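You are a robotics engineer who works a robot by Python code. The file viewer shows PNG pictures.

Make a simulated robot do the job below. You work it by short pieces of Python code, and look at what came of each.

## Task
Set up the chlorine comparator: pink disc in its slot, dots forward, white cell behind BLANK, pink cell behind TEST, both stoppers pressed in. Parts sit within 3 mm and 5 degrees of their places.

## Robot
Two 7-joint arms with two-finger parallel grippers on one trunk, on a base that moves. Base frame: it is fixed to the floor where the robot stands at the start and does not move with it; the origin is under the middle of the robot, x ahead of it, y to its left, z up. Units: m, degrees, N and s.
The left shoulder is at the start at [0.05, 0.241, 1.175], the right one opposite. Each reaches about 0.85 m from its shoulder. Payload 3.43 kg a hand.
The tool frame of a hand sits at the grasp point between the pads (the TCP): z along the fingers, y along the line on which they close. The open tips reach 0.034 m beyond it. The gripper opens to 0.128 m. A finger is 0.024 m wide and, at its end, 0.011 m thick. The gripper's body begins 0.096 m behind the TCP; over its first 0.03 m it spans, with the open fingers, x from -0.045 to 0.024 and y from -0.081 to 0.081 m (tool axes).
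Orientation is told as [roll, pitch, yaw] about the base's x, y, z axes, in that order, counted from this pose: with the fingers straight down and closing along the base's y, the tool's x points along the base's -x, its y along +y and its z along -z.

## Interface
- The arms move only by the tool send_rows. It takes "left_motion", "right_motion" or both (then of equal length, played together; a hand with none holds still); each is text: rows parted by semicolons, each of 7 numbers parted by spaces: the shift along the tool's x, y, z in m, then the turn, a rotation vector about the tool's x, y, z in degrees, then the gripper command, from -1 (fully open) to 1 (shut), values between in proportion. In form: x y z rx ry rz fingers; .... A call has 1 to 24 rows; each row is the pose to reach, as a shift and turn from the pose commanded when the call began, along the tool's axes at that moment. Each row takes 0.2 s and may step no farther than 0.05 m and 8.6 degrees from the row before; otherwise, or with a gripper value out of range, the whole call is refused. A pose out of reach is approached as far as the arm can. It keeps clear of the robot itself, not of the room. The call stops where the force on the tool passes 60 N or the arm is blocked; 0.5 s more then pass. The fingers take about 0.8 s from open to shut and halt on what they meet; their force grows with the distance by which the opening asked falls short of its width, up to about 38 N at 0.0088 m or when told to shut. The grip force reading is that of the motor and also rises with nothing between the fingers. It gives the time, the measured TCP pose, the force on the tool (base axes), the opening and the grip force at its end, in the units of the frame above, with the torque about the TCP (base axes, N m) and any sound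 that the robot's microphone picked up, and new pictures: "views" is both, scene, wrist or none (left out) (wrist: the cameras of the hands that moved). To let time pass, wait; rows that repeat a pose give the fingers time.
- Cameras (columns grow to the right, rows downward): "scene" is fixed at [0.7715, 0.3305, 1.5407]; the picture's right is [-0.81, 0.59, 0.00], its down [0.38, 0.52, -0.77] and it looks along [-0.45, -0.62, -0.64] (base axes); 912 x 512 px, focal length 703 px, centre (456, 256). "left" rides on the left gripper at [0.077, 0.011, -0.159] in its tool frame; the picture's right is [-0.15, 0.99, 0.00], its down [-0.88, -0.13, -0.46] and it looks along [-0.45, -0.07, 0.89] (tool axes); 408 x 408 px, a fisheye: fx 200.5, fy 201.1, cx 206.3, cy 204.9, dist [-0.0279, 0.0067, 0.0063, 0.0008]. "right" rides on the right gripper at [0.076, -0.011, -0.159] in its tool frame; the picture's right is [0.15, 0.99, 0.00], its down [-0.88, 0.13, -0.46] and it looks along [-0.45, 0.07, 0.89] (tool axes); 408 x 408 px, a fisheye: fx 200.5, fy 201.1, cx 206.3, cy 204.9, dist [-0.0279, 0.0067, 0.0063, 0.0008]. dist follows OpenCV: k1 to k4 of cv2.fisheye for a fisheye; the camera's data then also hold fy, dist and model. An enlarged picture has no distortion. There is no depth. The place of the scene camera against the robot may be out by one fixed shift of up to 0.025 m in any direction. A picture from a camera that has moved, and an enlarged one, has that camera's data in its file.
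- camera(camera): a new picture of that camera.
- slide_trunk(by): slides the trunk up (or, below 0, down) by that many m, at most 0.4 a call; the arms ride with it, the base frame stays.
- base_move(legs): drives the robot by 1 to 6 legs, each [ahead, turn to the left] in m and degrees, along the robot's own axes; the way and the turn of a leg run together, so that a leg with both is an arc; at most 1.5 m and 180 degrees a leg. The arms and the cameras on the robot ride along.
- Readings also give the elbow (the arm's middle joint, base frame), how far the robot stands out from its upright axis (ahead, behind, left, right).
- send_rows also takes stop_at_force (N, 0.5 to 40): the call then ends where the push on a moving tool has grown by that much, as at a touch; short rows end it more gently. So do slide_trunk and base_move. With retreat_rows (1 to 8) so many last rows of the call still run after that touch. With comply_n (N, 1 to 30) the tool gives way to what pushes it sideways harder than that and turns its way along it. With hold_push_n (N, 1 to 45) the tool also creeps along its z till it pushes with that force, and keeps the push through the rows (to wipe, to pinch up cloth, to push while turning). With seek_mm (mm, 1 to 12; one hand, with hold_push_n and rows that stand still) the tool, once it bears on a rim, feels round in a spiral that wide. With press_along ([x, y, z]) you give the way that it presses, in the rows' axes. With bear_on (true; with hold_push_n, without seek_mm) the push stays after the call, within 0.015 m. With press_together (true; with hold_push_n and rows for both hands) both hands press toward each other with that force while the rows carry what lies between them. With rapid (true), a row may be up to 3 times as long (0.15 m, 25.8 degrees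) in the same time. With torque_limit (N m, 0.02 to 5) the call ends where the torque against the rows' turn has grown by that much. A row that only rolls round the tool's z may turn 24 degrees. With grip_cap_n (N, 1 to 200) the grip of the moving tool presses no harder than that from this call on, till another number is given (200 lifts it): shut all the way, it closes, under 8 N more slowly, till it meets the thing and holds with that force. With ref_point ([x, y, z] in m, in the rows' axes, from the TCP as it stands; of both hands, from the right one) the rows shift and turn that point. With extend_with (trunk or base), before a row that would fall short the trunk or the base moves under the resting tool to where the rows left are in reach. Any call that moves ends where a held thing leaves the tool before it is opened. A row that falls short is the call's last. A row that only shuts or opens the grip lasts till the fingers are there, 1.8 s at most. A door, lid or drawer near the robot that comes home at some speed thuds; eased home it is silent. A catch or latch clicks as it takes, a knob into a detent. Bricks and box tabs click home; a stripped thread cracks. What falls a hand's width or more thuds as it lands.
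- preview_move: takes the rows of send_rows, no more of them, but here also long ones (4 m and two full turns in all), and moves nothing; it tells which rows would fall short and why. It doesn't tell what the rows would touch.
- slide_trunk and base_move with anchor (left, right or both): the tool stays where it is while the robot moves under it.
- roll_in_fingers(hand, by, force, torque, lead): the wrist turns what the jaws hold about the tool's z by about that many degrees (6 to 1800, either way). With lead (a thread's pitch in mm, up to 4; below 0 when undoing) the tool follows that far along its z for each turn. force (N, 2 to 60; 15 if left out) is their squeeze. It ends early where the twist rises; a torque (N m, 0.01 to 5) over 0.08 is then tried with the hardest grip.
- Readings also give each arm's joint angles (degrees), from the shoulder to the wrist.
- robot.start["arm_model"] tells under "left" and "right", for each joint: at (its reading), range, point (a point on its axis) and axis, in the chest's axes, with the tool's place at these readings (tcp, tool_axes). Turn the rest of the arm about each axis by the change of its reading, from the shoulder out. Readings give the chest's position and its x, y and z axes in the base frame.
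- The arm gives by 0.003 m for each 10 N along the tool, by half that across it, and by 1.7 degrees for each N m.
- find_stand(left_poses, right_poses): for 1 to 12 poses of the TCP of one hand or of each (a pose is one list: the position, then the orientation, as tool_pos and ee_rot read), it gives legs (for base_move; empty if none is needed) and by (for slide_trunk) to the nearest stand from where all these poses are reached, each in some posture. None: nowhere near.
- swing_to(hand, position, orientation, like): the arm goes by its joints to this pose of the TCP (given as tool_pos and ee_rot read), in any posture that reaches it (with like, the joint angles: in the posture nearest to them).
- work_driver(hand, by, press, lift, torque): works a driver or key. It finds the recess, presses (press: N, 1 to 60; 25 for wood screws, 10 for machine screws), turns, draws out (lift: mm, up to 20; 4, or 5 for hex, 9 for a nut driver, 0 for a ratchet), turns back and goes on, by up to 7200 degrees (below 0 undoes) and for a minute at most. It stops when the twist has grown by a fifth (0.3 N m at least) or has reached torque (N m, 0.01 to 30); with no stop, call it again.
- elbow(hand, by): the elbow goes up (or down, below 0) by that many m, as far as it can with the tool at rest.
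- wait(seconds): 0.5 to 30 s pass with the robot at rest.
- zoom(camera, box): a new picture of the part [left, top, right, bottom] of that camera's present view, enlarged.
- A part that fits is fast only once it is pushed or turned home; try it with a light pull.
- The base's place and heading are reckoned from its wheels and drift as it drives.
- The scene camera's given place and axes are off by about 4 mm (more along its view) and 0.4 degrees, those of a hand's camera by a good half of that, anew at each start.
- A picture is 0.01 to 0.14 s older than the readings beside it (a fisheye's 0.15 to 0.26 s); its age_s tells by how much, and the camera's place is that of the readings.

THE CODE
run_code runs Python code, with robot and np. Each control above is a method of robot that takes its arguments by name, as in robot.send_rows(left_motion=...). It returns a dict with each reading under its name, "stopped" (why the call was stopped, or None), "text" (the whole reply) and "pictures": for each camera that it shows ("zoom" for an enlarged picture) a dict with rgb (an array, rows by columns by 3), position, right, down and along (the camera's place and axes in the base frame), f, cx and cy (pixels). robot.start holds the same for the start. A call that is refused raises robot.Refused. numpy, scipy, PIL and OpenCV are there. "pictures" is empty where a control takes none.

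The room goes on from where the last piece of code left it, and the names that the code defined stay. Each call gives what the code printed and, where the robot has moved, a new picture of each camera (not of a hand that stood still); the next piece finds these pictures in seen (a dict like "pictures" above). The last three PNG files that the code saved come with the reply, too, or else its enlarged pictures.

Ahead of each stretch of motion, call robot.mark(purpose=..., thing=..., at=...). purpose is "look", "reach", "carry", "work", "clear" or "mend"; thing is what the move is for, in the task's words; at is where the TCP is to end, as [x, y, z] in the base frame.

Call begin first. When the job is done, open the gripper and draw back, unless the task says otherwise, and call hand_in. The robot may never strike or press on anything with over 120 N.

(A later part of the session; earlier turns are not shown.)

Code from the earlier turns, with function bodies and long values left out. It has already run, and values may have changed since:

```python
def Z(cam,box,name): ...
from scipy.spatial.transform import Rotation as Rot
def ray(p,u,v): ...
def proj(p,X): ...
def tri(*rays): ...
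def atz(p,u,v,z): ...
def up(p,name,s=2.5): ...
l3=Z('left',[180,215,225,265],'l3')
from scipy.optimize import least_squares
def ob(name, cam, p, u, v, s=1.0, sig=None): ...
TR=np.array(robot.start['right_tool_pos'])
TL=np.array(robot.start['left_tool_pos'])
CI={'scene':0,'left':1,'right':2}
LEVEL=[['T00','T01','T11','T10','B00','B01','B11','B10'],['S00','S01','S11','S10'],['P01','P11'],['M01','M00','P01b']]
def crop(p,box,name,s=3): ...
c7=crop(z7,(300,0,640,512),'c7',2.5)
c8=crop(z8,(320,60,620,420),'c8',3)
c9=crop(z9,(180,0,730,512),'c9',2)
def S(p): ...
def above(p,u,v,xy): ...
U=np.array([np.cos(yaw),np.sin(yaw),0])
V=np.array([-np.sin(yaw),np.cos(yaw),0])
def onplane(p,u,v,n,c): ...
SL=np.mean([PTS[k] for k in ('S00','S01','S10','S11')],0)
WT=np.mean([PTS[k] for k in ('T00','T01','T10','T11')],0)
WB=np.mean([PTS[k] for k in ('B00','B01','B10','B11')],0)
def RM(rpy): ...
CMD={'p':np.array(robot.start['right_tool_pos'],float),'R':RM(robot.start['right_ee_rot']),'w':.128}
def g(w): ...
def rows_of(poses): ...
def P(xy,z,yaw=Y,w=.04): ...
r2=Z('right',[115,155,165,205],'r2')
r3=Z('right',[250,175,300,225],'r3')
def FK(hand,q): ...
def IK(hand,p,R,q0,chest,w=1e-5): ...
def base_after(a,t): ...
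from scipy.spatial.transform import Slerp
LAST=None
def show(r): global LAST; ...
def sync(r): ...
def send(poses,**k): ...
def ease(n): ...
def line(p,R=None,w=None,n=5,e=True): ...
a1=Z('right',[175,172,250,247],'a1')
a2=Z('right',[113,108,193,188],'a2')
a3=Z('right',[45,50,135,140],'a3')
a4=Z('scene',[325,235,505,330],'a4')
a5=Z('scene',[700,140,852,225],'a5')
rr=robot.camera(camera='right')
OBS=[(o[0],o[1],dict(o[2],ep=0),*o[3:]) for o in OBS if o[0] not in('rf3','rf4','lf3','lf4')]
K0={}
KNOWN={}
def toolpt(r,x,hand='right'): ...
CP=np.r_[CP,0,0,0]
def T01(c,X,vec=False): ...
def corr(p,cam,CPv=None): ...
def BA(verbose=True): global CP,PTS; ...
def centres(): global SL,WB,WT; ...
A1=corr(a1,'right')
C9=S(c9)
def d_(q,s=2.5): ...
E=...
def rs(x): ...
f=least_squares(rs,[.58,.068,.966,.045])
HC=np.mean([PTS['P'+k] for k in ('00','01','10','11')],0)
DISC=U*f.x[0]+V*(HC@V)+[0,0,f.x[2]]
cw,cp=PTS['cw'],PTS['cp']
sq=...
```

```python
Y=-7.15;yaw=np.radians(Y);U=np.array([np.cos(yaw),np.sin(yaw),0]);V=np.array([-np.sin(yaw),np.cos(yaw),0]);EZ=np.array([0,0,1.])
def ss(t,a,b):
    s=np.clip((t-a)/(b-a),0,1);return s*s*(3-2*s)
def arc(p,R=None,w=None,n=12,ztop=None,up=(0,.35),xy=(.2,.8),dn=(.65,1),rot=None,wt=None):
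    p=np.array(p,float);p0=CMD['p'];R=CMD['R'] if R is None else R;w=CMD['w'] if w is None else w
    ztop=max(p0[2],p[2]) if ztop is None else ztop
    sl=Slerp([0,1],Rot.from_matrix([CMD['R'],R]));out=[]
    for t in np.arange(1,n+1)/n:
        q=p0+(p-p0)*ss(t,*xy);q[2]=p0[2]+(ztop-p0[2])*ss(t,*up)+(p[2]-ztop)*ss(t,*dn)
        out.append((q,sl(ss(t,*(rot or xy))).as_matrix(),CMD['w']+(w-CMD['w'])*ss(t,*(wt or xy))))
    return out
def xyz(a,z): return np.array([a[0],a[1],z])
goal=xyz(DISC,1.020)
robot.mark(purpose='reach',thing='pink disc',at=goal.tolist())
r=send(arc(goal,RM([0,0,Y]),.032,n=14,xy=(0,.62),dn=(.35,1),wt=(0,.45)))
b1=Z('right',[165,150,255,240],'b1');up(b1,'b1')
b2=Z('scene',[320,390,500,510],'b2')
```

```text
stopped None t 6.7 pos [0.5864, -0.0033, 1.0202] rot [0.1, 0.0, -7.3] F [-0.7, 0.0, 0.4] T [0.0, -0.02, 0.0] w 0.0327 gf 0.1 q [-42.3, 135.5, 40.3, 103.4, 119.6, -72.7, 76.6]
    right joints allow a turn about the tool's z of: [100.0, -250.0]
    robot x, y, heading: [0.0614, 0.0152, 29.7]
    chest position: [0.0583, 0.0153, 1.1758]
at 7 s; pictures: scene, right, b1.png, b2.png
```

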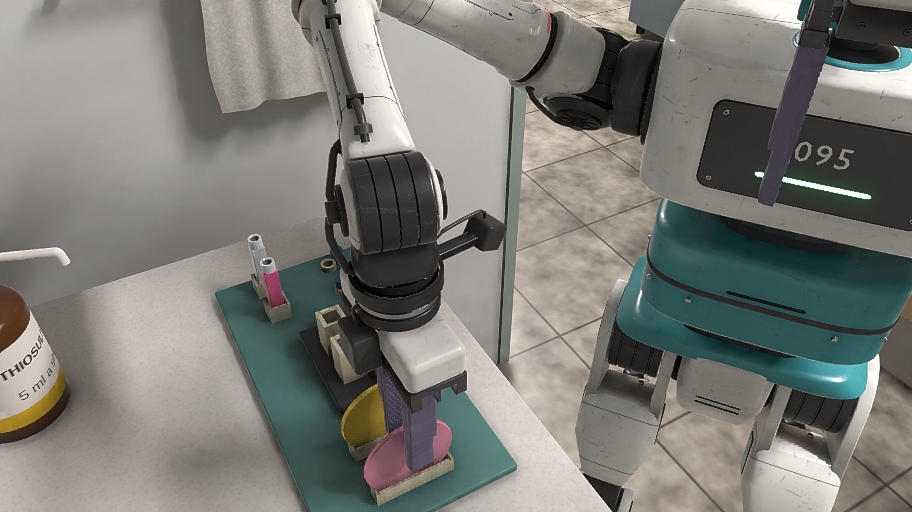

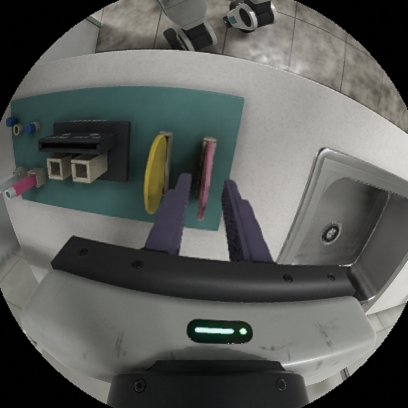

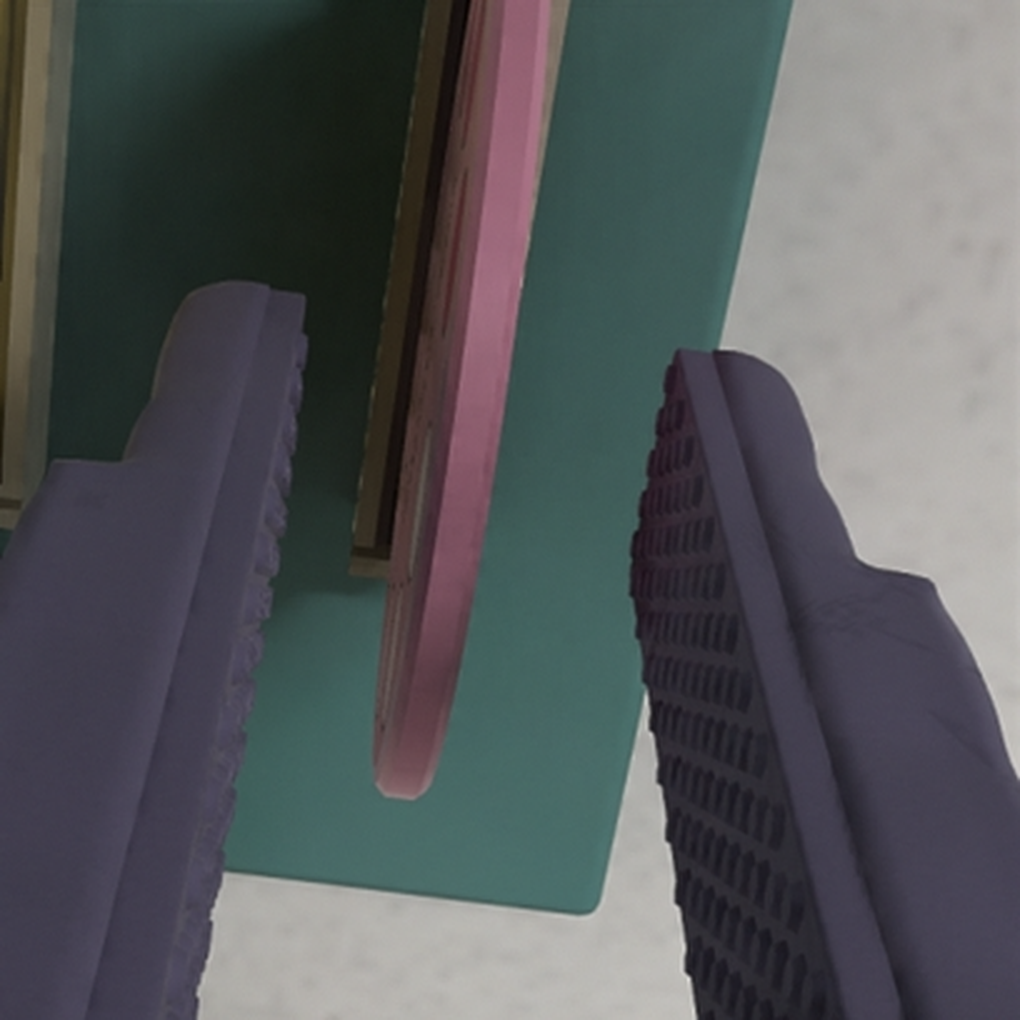

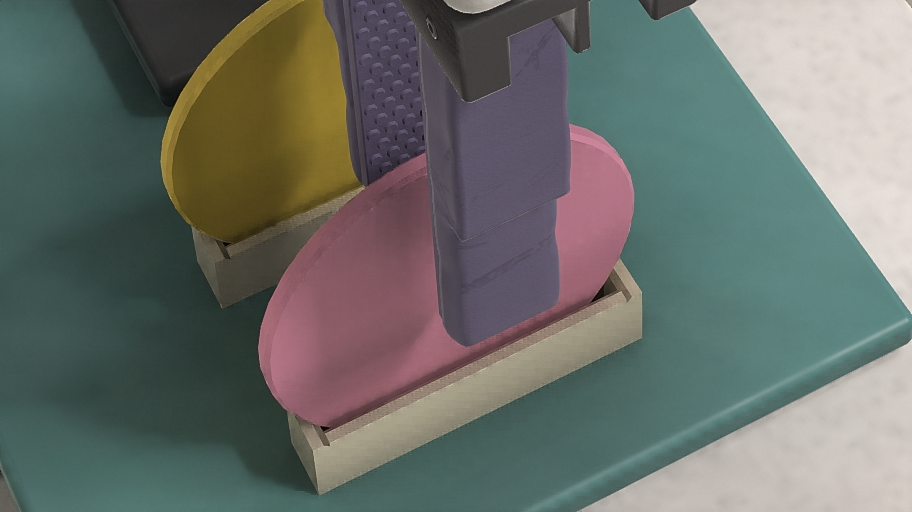

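```python
R_b=LAST
b3=Z('right',[150,125,230,205],'b3');up(b3,'b3')
b4=Z('right',[45,130,115,185],'b4');up(b4,'b4')
for p,ns in ((b3,['P00','P01','P10','P01b']),(b4,[c+k for c in 'TBS' for k in ('00','01','11','10')])):
    for n in ns: print(n,(proj(corr(p,'right'),PTS[n])+.5)*2.5-.5)
for sy in (-1,1): print((proj(corr(b1,'right'),toolpt(LAST,(.0118,sy*.0171,.034)))+.5)*2.5-.5)
```

```text
P00 [707.2898 206.5676]
P01 [863.1683 226.9338]
P10 [605.8246 958.5189]
P01b [852.8253 197.6297]
T00 [103.2161 516.3836]
T01 [343.5448 551.146 ]
T11 [401.4637 765.8135]
T10 [174.925  735.9938]
B00 [488.4056 571.6404]
B01 [721.8245 604.7386]
B11 [755.6101 814.0833]
B10 [535.3526 784.4165]
S00 [-115.477   269.6497]
S01 [822.4883 411.9028]
S11 [839.4096 551.901 ]
S10 [-61.0616 422.7013]
[312.5234 289.3246]
[681.9951 342.7578]
at 7 s; pictures: b3.png, b4.png
```

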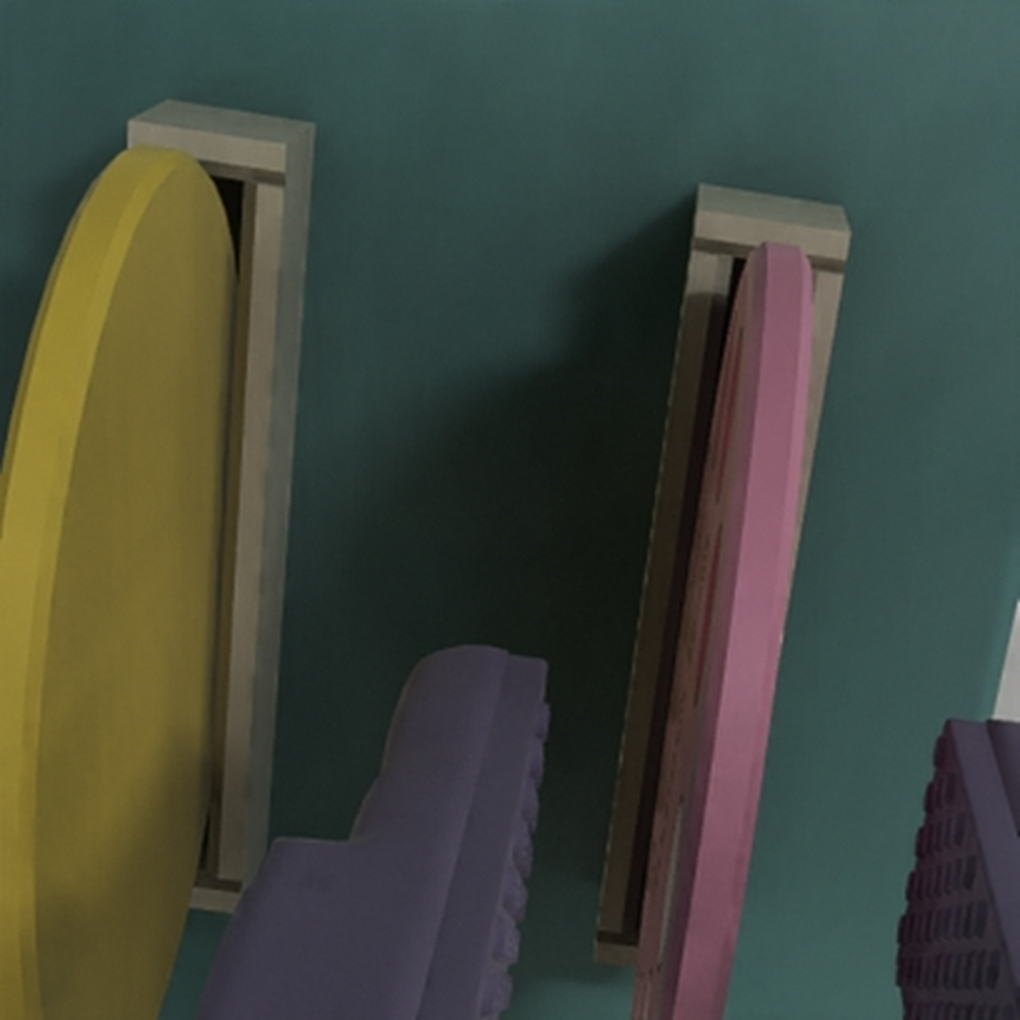

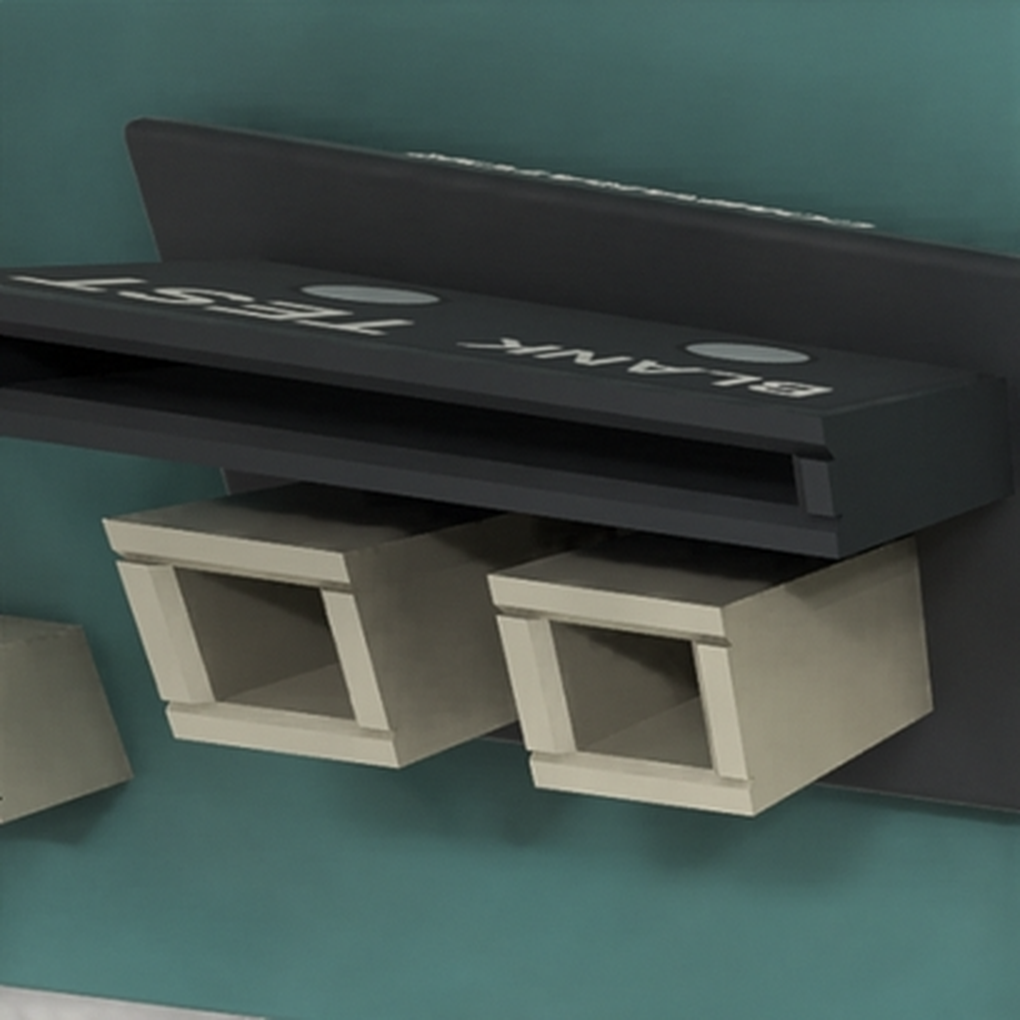

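```python
for n,q in dict(P00=(696,210),P01=(851,231),P10=(594,961),P01b=(843,205)).items(): ob(n,'right',b3,*q,s=2.5)
for n,q in dict(T00=(103,519),T01=(344,553),T11=(400,769),T10=(174,738),B00=(487,574),B01=(721,607),B11=(753,817),B10=(534,787),S01=(821,417),S11=(839,558)).items(): ob(n,'right',b4,*q,s=2.5)
BA(False);centres()
sync(LAST)
robot.mark(purpose='reach',thing='pink disc',at=(CMD['p']-V*.0008).tolist())
p=CMD['p']-V*.0008
r=send([(p,RM([0,0,Y]),.02),(p,RM([0,0,Y]),0)],grip_cap_n=25)
```

```text
scene [-0.0048  0.0135  0.0041] [0.4006 0.083  0.1642]
left [ 0.0006 -0.0008  0.0087] [ 0.0794 -0.0494 -0.0292]
right [ 0.0017 -0.0013  0.0031] [ 0.0595 -0.5743  0.0046]
drift [0.0008 0.0035] -0.3408349487000897
rms 0.49415824114725043 [('M00', 'right', array([0.3, 2.2])), ('S01', 'right', array([-0.7,  1.6])), ('S11', 'right', array([-1.5,  0. ]))]
[ 0.5344 -0.1695  0.9837] [ 0.5614 -0.1952  0.9837] [ 0.567  -0.1517  0.9837] yaw -7.367989597519003
holder yaw -7.284986333045526
mat yaw -7.526647593161222
stopped None t 8.1 pos [0.5874, -0.0047, 1.0207] rot [0.0, 0.0, -7.0] F [-0.5, 0.2, 0.3] T [0.01, 0.03, 0.02] w 0.0039 gf 38.3 q [-42.1, 135.2, 40.2, 103.7, 119.5, -72.9, 76.2]
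    right joints allow a turn about the tool's z of: [100.0, -250.0]
    robot x, y, heading: [0.0614, 0.0152, 29.7]
    chest position: [0.0582, 0.0153, 1.1758]
at 8 s; pictures: scene, right
```

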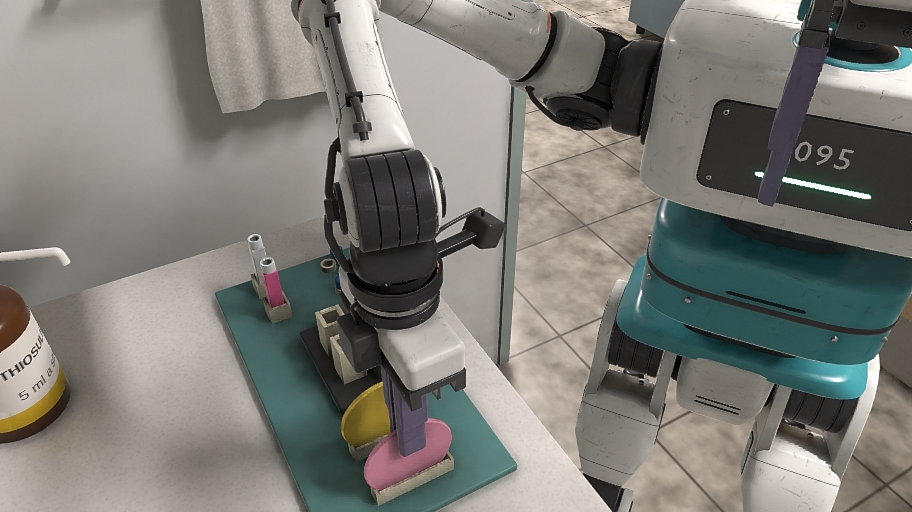

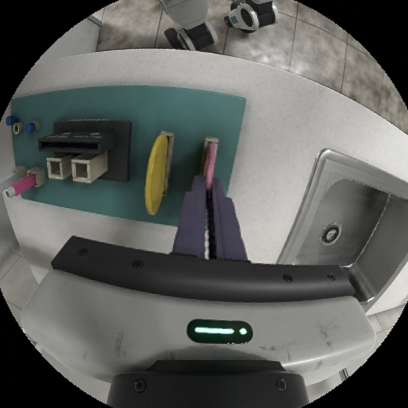

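```python
Y=-7.3;yaw=np.radians(Y);U=np.array([np.cos(yaw),np.sin(yaw),0]);V=np.array([-np.sin(yaw),np.cos(yaw),0])
A1=corr(a1,'right');C9=S(c9)
E=[(A1 if i<10 else C9,q,dv) for i,(p,q,dv) in enumerate(E)]
f=least_squares(rs,[.58,.068,.966,.045]);DISC=U*f.x[0]+V*f.x[1]+[0,0,f.x[2]]
dT=RM(LAST['right_ee_rot']).T@(DISC-LAST['right_tool_pos']);print(DISC,dT)
CMD['p']=(CMD['p']+LAST['right_tool_pos'])/2
RS=RM([0,0,Y-90])
goal=xyz(SL-RS@[dT[0],0,0],1.090)
robot.mark(purpose='carry',thing='pink disc',at=xyz(goal,1.034).tolist())
r=send(arc(goal,RS,0,n=24,ztop=1.135,up=(0,.3),xy=(.22,.88),rot=(.2,.92),dn=(.7,1)))
d1=Z('scene',[290,240,450,375],'d1')
d2=Z('right',[170,120,250,200],'d2');up(d2,'d2')
d3=Z('left',[35,145,105,215],'d3');up(d3,'d3')
```

```text
[ 0.5867 -0.0052  0.9672] [ 0.0006 -0.0006  0.0535]
stopped stopped in row 7 (right hand): the held thing left the tool; the commanded pose is now the measured one t 9.8 pos [0.5858, -0.0075, 1.1312] rot [0.2, -0.1, -9.6] F [-0.2, 0.1, 0.3] T [0.03, -0.01, -0.03] w 0.0002 gf 29.2 q [-32.6, 137.7, 44.0, 95.3, 128.5, -86.9, 74.1]
    right joints allow a turn about the tool's z of: [100.0, -250.0]
    robot x, y, heading: [0.0613, 0.0152, 29.7]
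    chest position: [0.0582, 0.0152, 1.1758]
    stopped in row 7 (right hand): the held thing left the tool; the commanded pose is now the measured one
at 10 s; pictures: scene, right, d1.png, d2.png, d3.png
```

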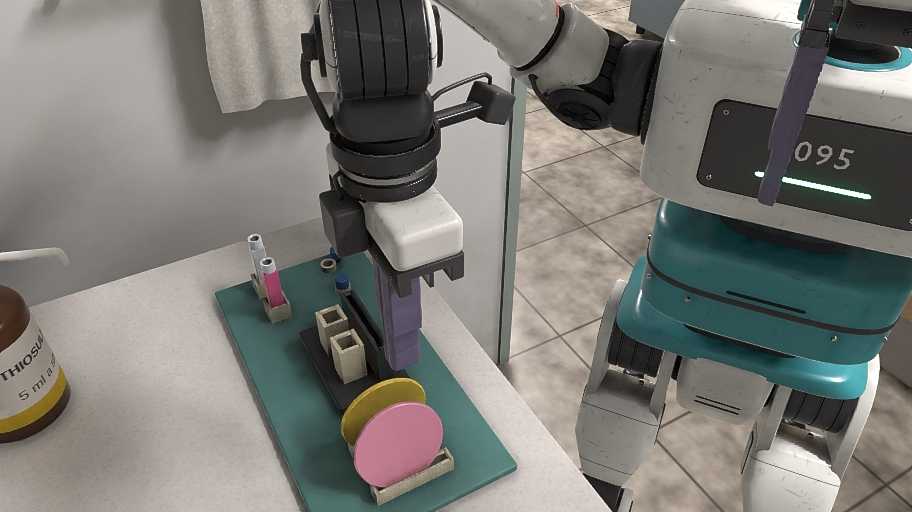

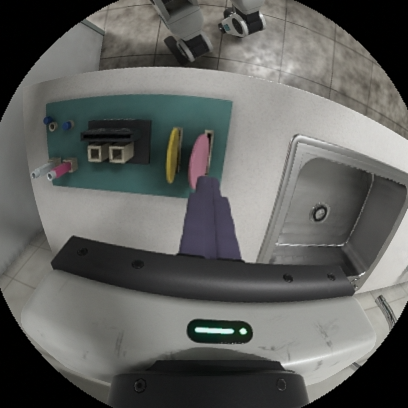

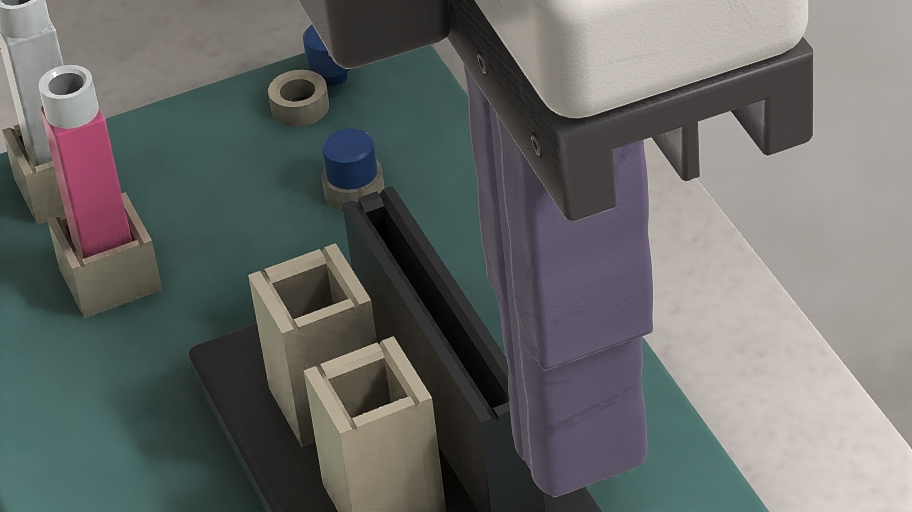

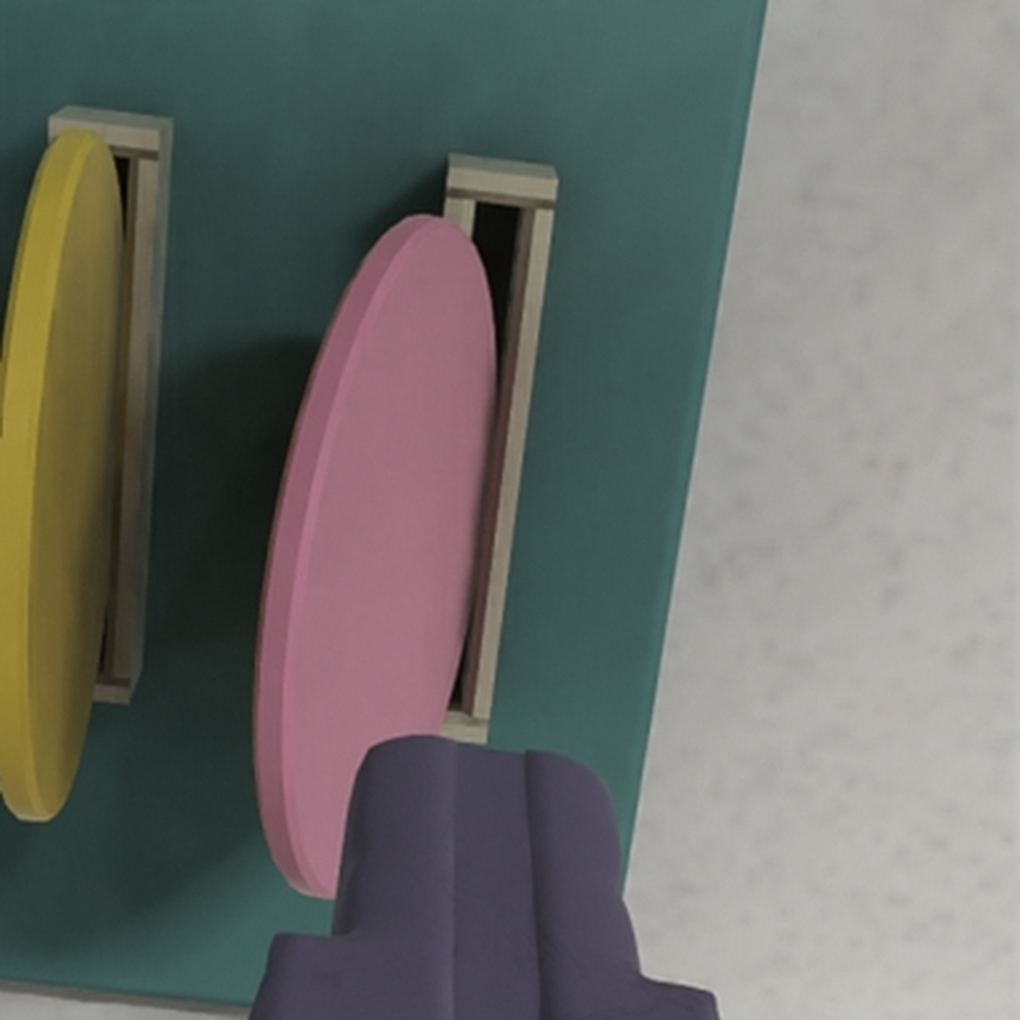

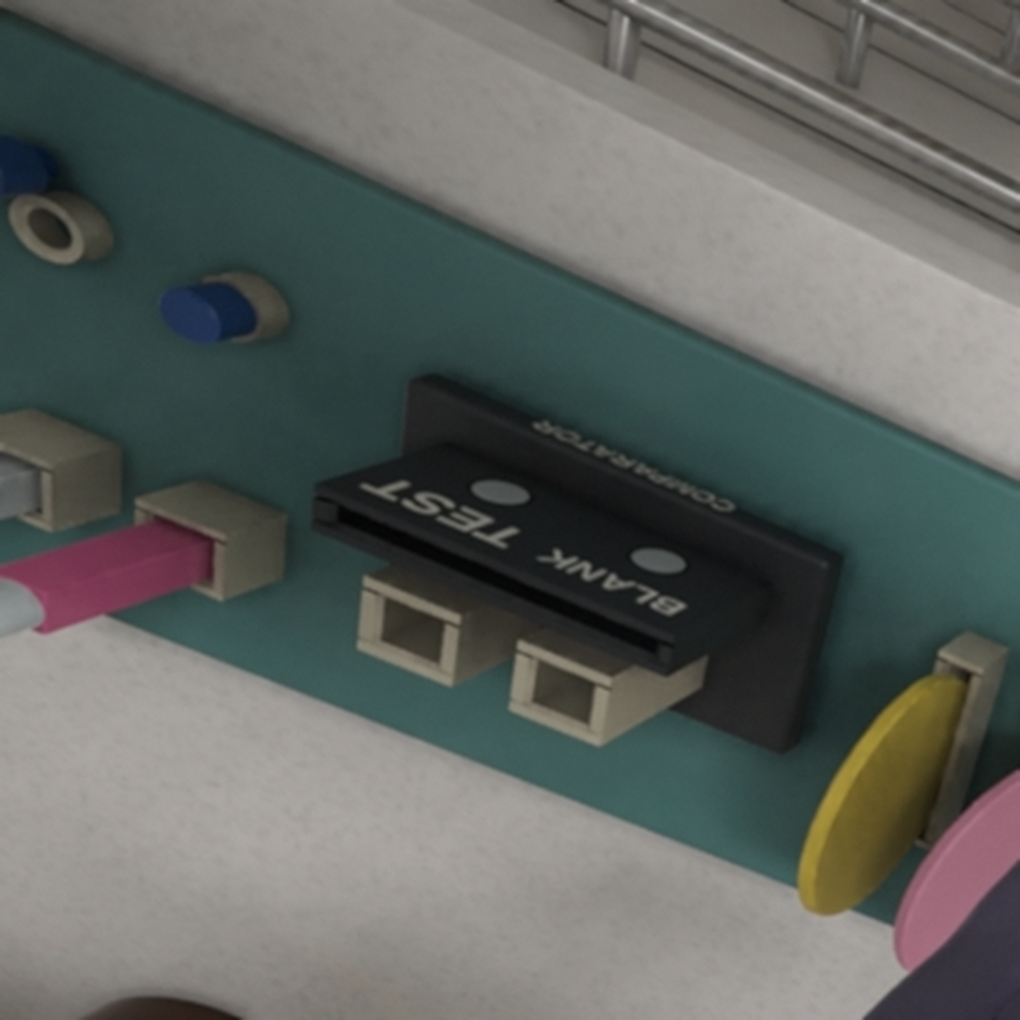

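```python
e1=Z('scene',[320,385,480,510],'e1');ce1=crop(e1,(200,0,740,512),'ce1',2)
e2=Z('right',[170,120,250,200],'e2');up(e2,'e2')
e3=Z('left',[80,180,135,235],'e3');up(e3,'e3')
```

```text
at 10 s; pictures: ce1.png, e2.png, e3.png
```

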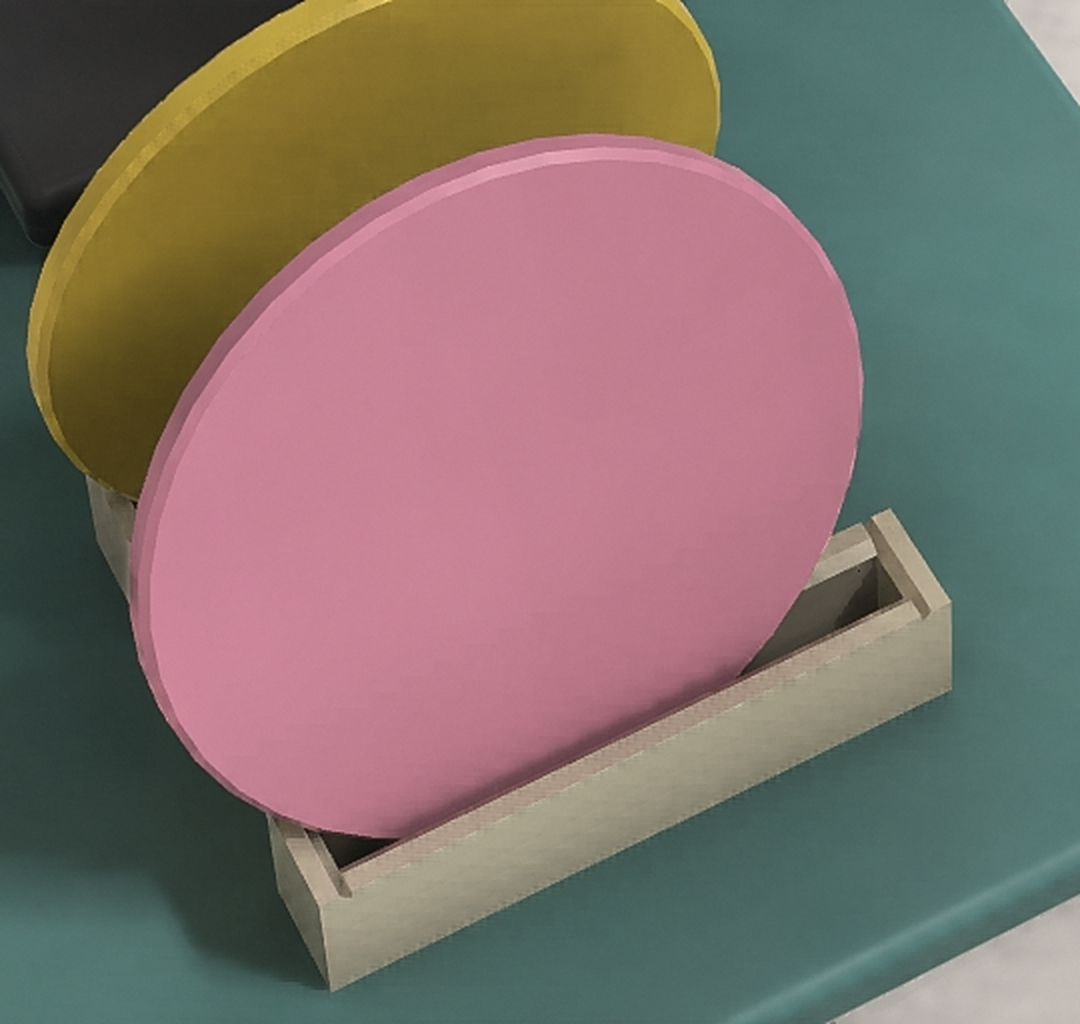

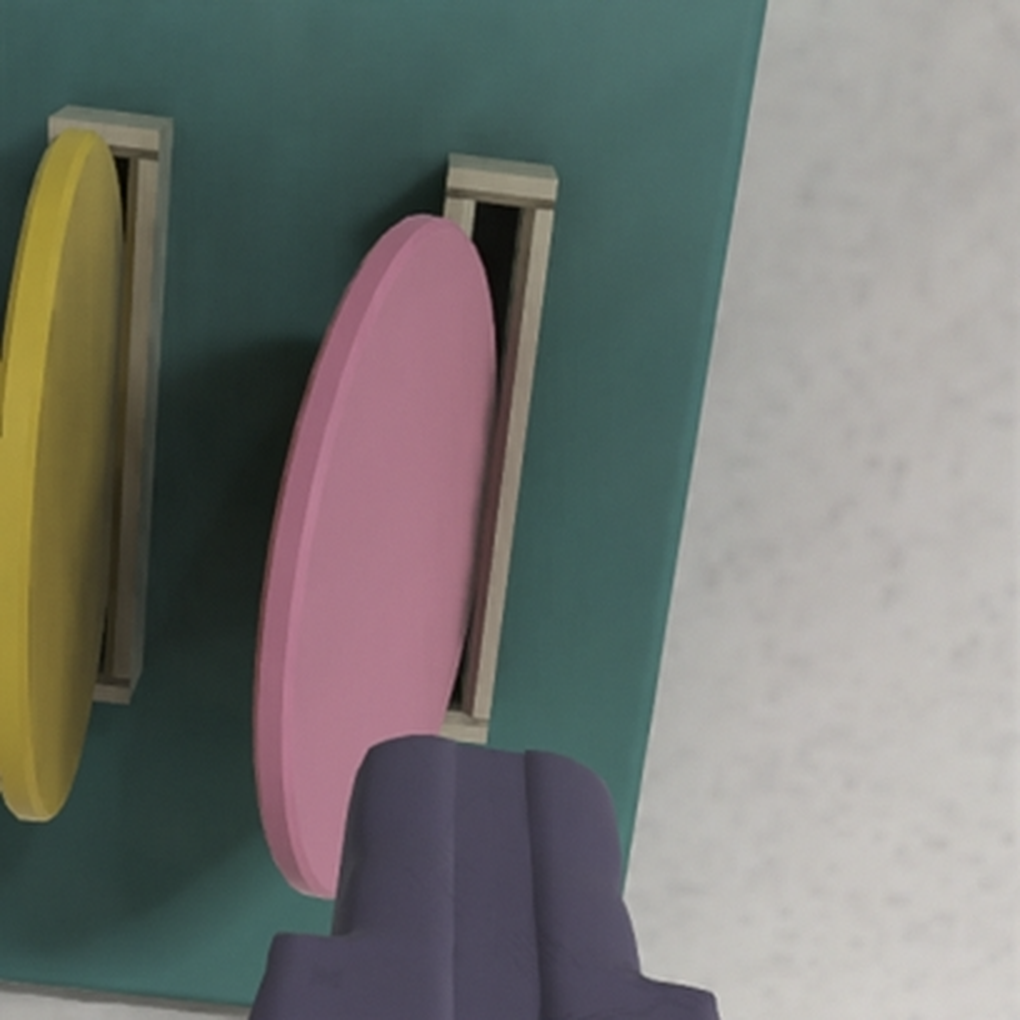

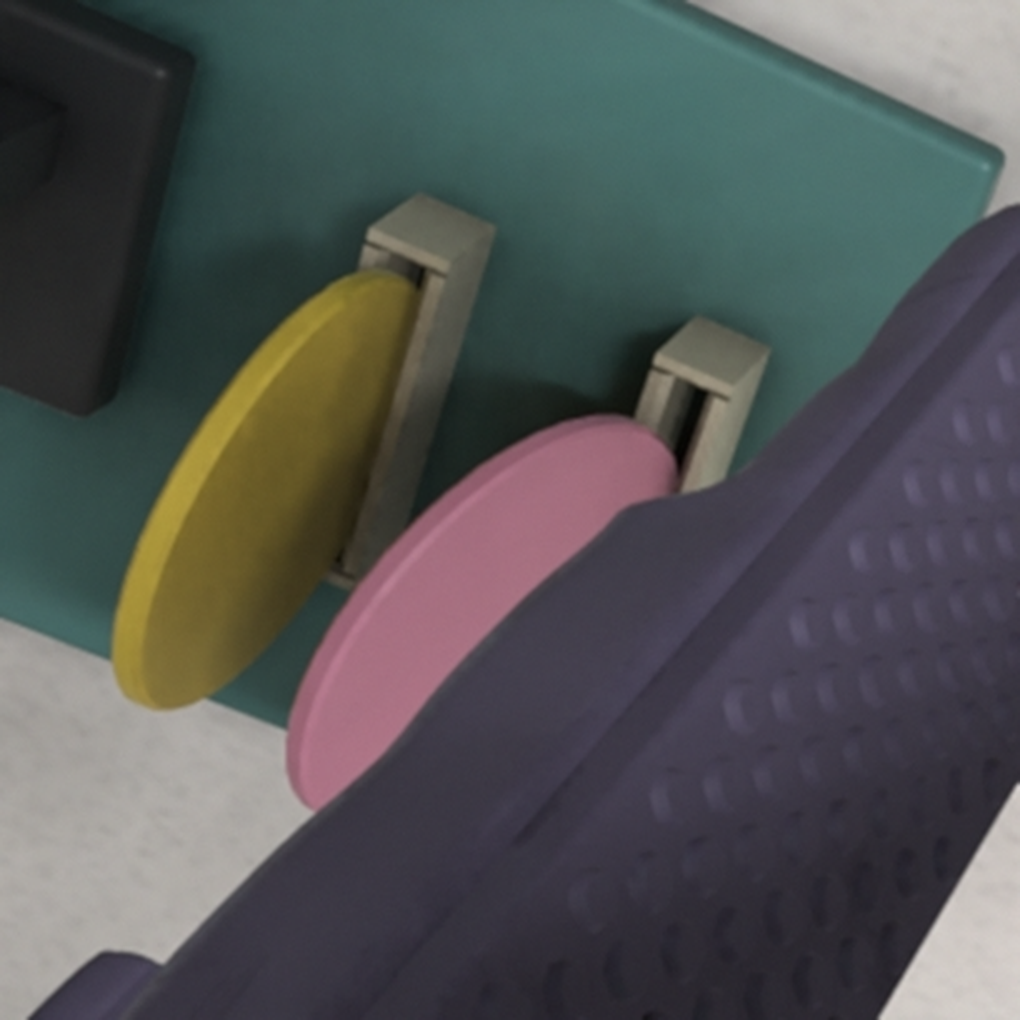

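```python
from scipy.spatial import ConvexHull
def projN(p,X):
    d=np.asarray(X)-p['position'];z=d@p['along']
    return np.c_[p['cx']+p['f']*(d@p['right'])/z,p['cy']+p['f']*(d@p['down'])/z]
def revol(c,n,prof,N=96):
    a=np.cross(n,[.3,.2,.9]);a/=np.linalg.norm(a);b=np.cross(n,a);t=np.linspace(0,2*np.pi,N,endpoint=False)[:,None]
    return np.vstack([c+n*h+r*(np.cos(t)*a+np.sin(t)*b) for h,r in prof])
def hull_res(p,X,q):
    H=ConvexHull(projN(p,X)).equations
    return (np.asarray(q)@H[:,:2].T+H[:,2]).max(1)*np.linalg.norm(X.mean(0)-p['position'])/p['f']
DP=[(-.0025,.044),(-.0015,.045),(.0015,.045),(.0025,.044)]
views=[(S(ce1),[(130,590),(150,470),(215,350),(300,253),(400,183),(500,145),(590,133),(690,148),(760,183),(830,265),(862,375),(850,480),(815,570),(745,672),(380,837),(270,813),(190,755),(145,675)]),
(corr(e2,'right'),[d_(q) for q in [(420,213),(380,240),(325,325),(285,450),(260,600),(254,720),(262,830),(285,880),(320,897),(470,245),(495,340),(490,480),(465,650)]])]
def dn(x): return Rot.from_rotvec(U*x[3]+EZ*x[4]).apply(V)
f=least_squares(lambda x:np.concatenate([hull_res(p,revol(x[:3],dn(x),DP),q) for p,q in views]),[*DISC,.3,0],x_scale=[1e-3]*3+[.02]*2)
print(f.x[:3],np.degrees(f.x[3:]),np.abs(f.fun).max(),f.x[:3]@U,f.x[:3]@V)
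print(hull_res(corr(e3,'left'),revol(f.x[:3],dn(f.x),DP),[d_(q) for q in [(610,415),(550,428),(450,490),(360,585),(300,690),(287,760),(300,800),(665,445)]]))
D2=f.x[:3].copy();N2=dn(f.x);UP2=EZ-N2*N2[2];UP2/=np.linalg.norm(UP2);print(N2,UP2,'top',(D2+UP2*.045)@V,(D2+UP2*.045)[2],'bottom',(D2-UP2*.045)@V,(D2-UP2*.045)[2])
E2=corr(e2,'right');print('yellow v',atz(E2,*d_((28,600)),1.005)@V,atz(E2,*d_((160,132)),.9395)@V)
```

```text
[ 0.5896 -0.018   0.9711] [15.6768 -0.8101] 0.0016624996909569124 0.587096623263633 0.05705229700852262
[-0.0021 -0.0023 -0.0024 -0.0026 -0.0027 -0.002   0.0003 -0.0011]
[0.1362 0.9531 0.2702] [-0.0382 -0.2675  0.9628] top 0.04489450862159054 1.0144307035817046 bottom 0.06921008539545469 0.9277783617609312
yellow v 0.014127252784689348 0.020241775245976524
at 10 s; pictures: none, as the robot has not moved
```

```python
def tie(p,pairs):
    d=np.array([np.array(q)-proj(p,PTS[n]) for n,q in pairs.items()]);print('tie px',d.round(1).tolist())
    q=dict(p);q['cx']+=d[:,0].mean();q['cy']+=d[:,1].mean();return q
v0=tie(S(ce1),dict(P00=(891,508),P01=(952,601),P11=(320,907),P01b=(952,689)))
v1=tie(corr(e2,'right'),dict(P00=d_((448,168)),P01=d_((559,181)),P11=d_((485,744))))
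v2=tie(corr(e3,'left'),dict(P00=d_((655,353)),P01=d_((733,386)),P01b=d_((771,350))))
views=[(v0,views[0][1]),(v1,views[1][1]),(v2,[d_(q) for q in [(610,415),(550,428),(450,490),(360,585),(300,690),(287,760),(300,800),(665,445)]])]
f=least_squares(lambda x:np.concatenate([hull_res(p,revol(x[:3],dn(x),DP),q) for p,q in views]),f.x,x_scale=[1e-3]*3+[.02]*2)
print(f.x[:3],np.degrees(f.x[3:]),(f.fun*1e3).round(1),f.x[:3]@U,f.x[:3]@V)
D2=f.x[:3].copy();N2=dn(f.x);UP2=EZ-N2*N2[2];UP2/=np.linalg.norm(UP2);print(N2,UP2,'top',(D2+UP2*.045)@V,(D2+UP2*.045)[2],'bottom',(D2-UP2*.045)@V,(D2-UP2*.045)[2])
HC=np.mean([PTS['P'+k] for k in ('00','01','10','11')],0);print(HC@U,HC@V)
```

```text
tie px [[4.3, 0.1], [2.0, -0.4], [-3.6, 1.7], [3.1, -2.2]]
tie px [[-3.4, 1.6], [-2.7, 2.9], [-6.5, 4.3]]
tie px [[-0.3, 1.8], [-0.2, 1.8], [-0.5, 3.2]]
[ 0.5897 -0.0168  0.9719] [15.3715 -0.4169] [-0.2 -0.2 -0.3  0.3  0.6  0.5  0.4  0.1  0.  -0.3 -0.3 -0.3 -0.1  0.2
 -0.4 -0.3  0.  -0.1  0.3 -0.2  0.5  0.6  0.4  0.2  0.6  0.5  0.2 -0.2
  0.2  0.   0.4 -0.2 -0.2 -0.3 -0.6 -0.9 -1.1 -1.  -0.6] 0.5870591222529714 0.05822379781293471
[0.1296 0.9555 0.2651] [-0.0356 -0.2627  0.9642] top 0.046295771091791164 1.0152734948671525 bottom 0.07015182453407824 0.9284929839766687
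0.5800268787188354 0.06883864804744864
at 10 s; pictures: none, as the robot has not moved
```

```python
RG=np.array([np.cross(N2,-UP2),N2,-UP2]).T
goal=D2+UP2*.049
robot.mark(purpose='mend',thing='pink disc',at=goal.tolist())
def approach(goal,R,w,axis,n=12,lat=(0,.55),ax=(.1,1),wt=(0,.3)):
    d=CMD['p']-goal;da=axis*(d@axis);dl=d-da;sl=Slerp([0,1],Rot.from_matrix([CMD['R'],R]))
    return [(goal+dl*(1-ss(t,*lat))+da*(1-ss(t,*ax)),sl(ss(t,*lat)).as_matrix(),CMD['w']+(w-CMD['w'])*ss(t,*wt)) for t in np.arange(1,n+1)/n]
ps_=approach(goal,RG,.021,UP2,n=13,lat=(0,.45),wt=(0,.15))
print(robot.preview_move(right_motion=rows_of(ps_))['text'],goal)
r=send(ps_,grip_cap_n=200)
b1=Z('right',[155,140,255,240],'b1');up(b1,'b1')
b2=Z('scene',[320,370,500,510],'b2')
```

```text
every row is in reach [ 0.588  -0.0297  1.0191]
stopped None t 12.8 pos [0.5866, -0.0295, 1.0183] rot [15.1, -0.2, -7.7] F [0.2, 0.3, 0.6] T [0.02, -0.03, 0.0] w 0.021 gf 0.0 q [-34.4, 117.3, 35.6, 112.9, 114.2, -65.1, 72.9]
    right joints allow a turn about the tool's z of: [120.0, -250.0]
    robot x, y, heading: [0.0614, 0.0152, 29.7]
    chest position: [0.0582, 0.0153, 1.1758]
at 13 s; pictures: scene, right, b1.png, b2.png
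```

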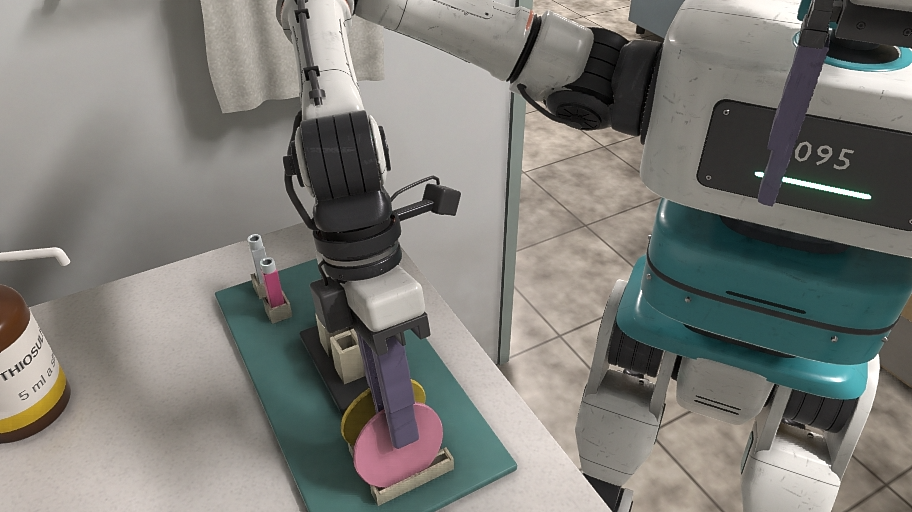

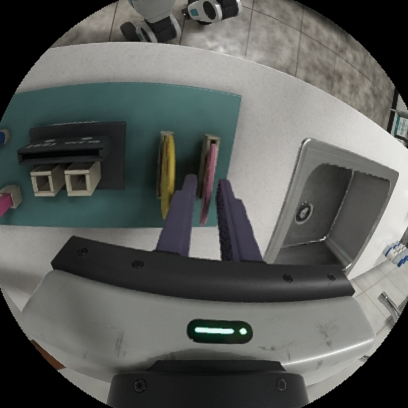

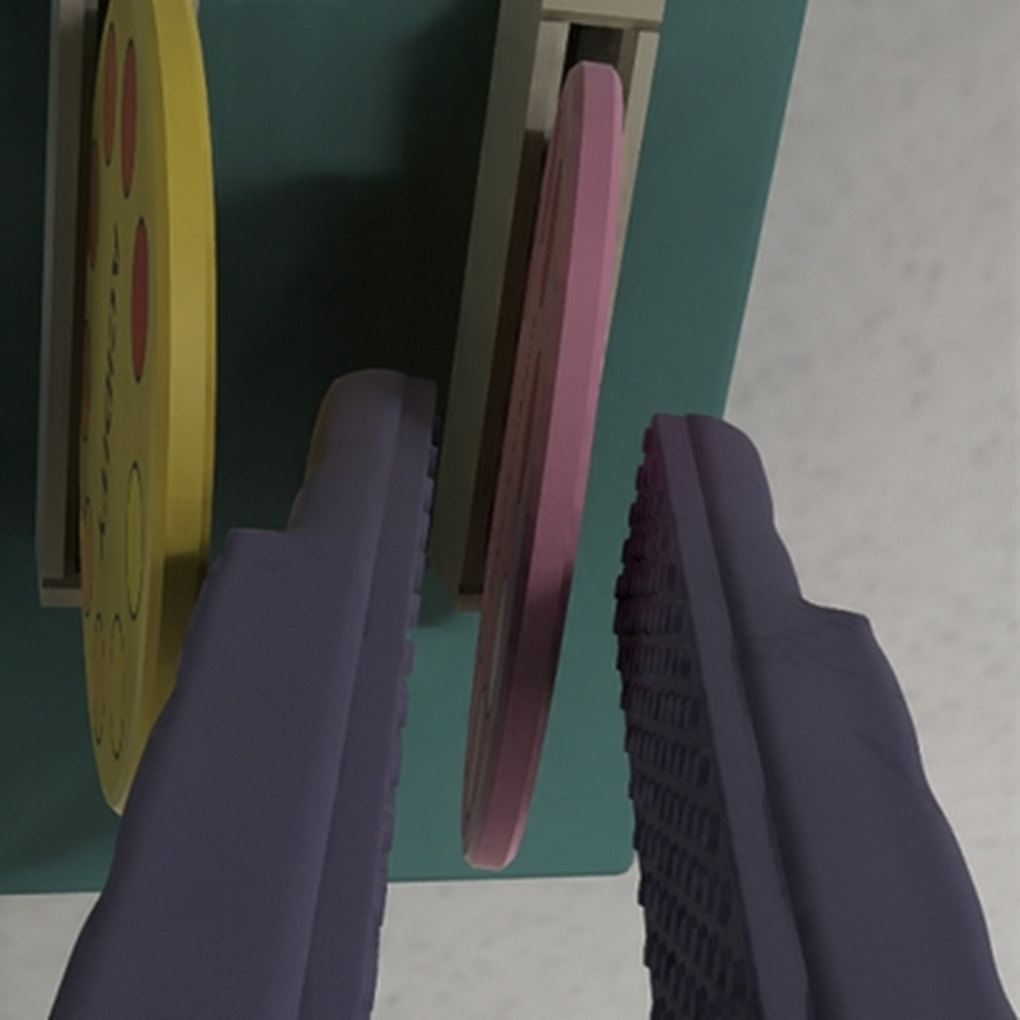

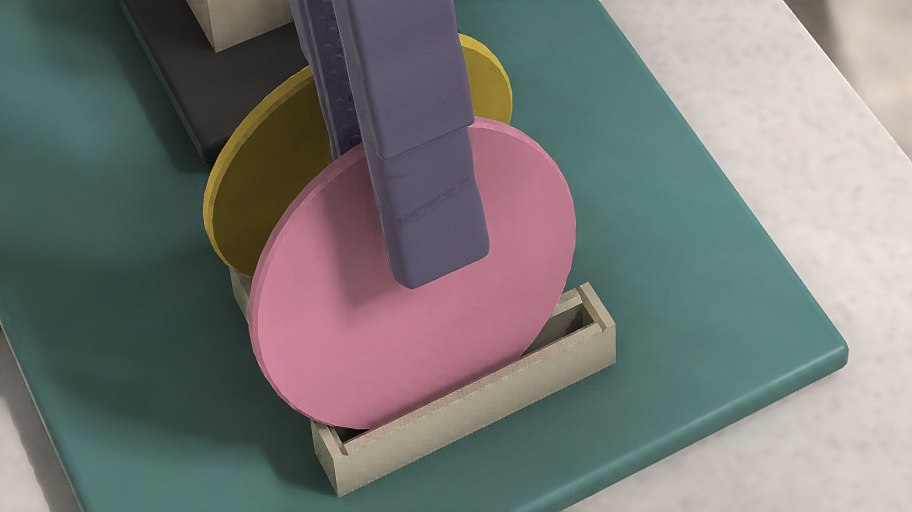

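```python
p=CMD['p']+N2*.0007
r=send([(p,RG,.014),(p,RG,0)])
dT=RM(LAST['right_ee_rot']).T@(D2-LAST['right_tool_pos']);print(dT)
```

```text
stopped None t 13.6 pos [0.5862, -0.029, 1.0186] rot [15.4, 0.1, -7.7] F [0.9, 0.2, 0.5] T [0.05, -0.07, 0.03] w 0.004 gf 38.2 q [-34.7, 117.4, 35.7, 112.5, 114.6, -64.9, 72.5]
    right joints allow a turn about the tool's z of: [120.0, -250.0]
    robot x, y, heading: [0.0614, 0.0152, 29.8]
    chest position: [0.0583, 0.0154, 1.1758]
[-0.0019 -0.0003  0.0484]
at 14 s; pictures: scene, right
```

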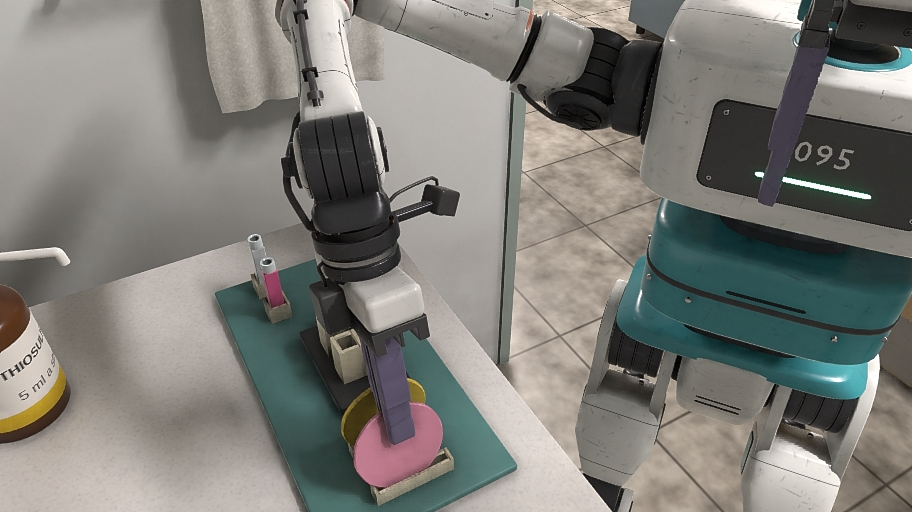

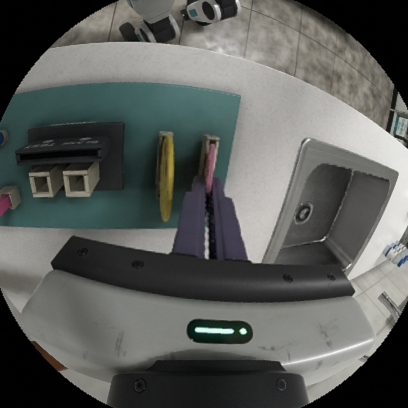

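```python
LB=dT[2]+.045
B0=CMD['p']+RG[:,2]*LB;RU=RM([0,0,Y]);sl=Slerp([0,1],Rot.from_matrix([RG,RU]))
ps_=[]
for s in [.001,.003,.006,.010,.015,.021,.029,.039,.051,.064,.077,.089,.098,.103]:
    B=B0+UP2*min(s,.018)+EZ*max(0,s-.018);R=sl(ss(s,.012,.095)).as_matrix()
    ps_.append((B-R[:,2]*LB,R,0))
goal=xyz(SL-RS@[dT[0],0,0],SL[2]+LB+.007)
robot.mark(purpose='carry',thing='pink disc',at=xyz(goal,1.029).tolist())
r=send(ps_)
if not r['stopped'] and r['right_grip_width']>.003:
    r=send(arc(goal,RS,0,n=19,xy=(0,.82),rot=(0,.9),dn=(.62,1)))
d1=Z('scene',[290,240,450,375],'d1')
d2=Z('right',[170,120,250,200],'d2');up(d2,'d2')
d3=Z('left',[35,155,95,215],'d3');up(d3,'d3')
print(goal)
```

```text
stopped None t 16.7 pos [0.5907, -0.0092, 1.1242] rot [0.0, 0.3, -7.4] F [-0.1, 0.6, -0.5] T [0.0, 0.02, 0.01] w 0.004 gf 38.1 q [-33.6, 137.3, 43.8, 94.7, 127.9, -86.6, 71.2]
    right joints allow a turn about the tool's z of: [110.0, -250.0]
    robot x, y, heading: [0.0614, 0.0152, 29.7]
    chest position: [0.0582, 0.0153, 1.1759]
stopped None t 20.8 pos [0.5344, -0.1674, 1.084] rot [-0.3, 0.1, -97.1] F [-0.4, -0.8, -0.9] T [-0.03, 0.0, 0.0] w 0.004 gf 38.2 q [7.4, 112.9, 7.7, 118.8, 117.6, -92.1, 156.0]
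    right joints allow a turn about the tool's z of: [30.0, -330.0]
    robot x, y, heading: [0.0614, 0.0152, 29.7]
    chest position: [0.0583, 0.0153, 1.1758]
[ 0.5347 -0.1675  1.0841]
at 21 s; pictures: scene, right, d1.png, d2.png, d3.png
```

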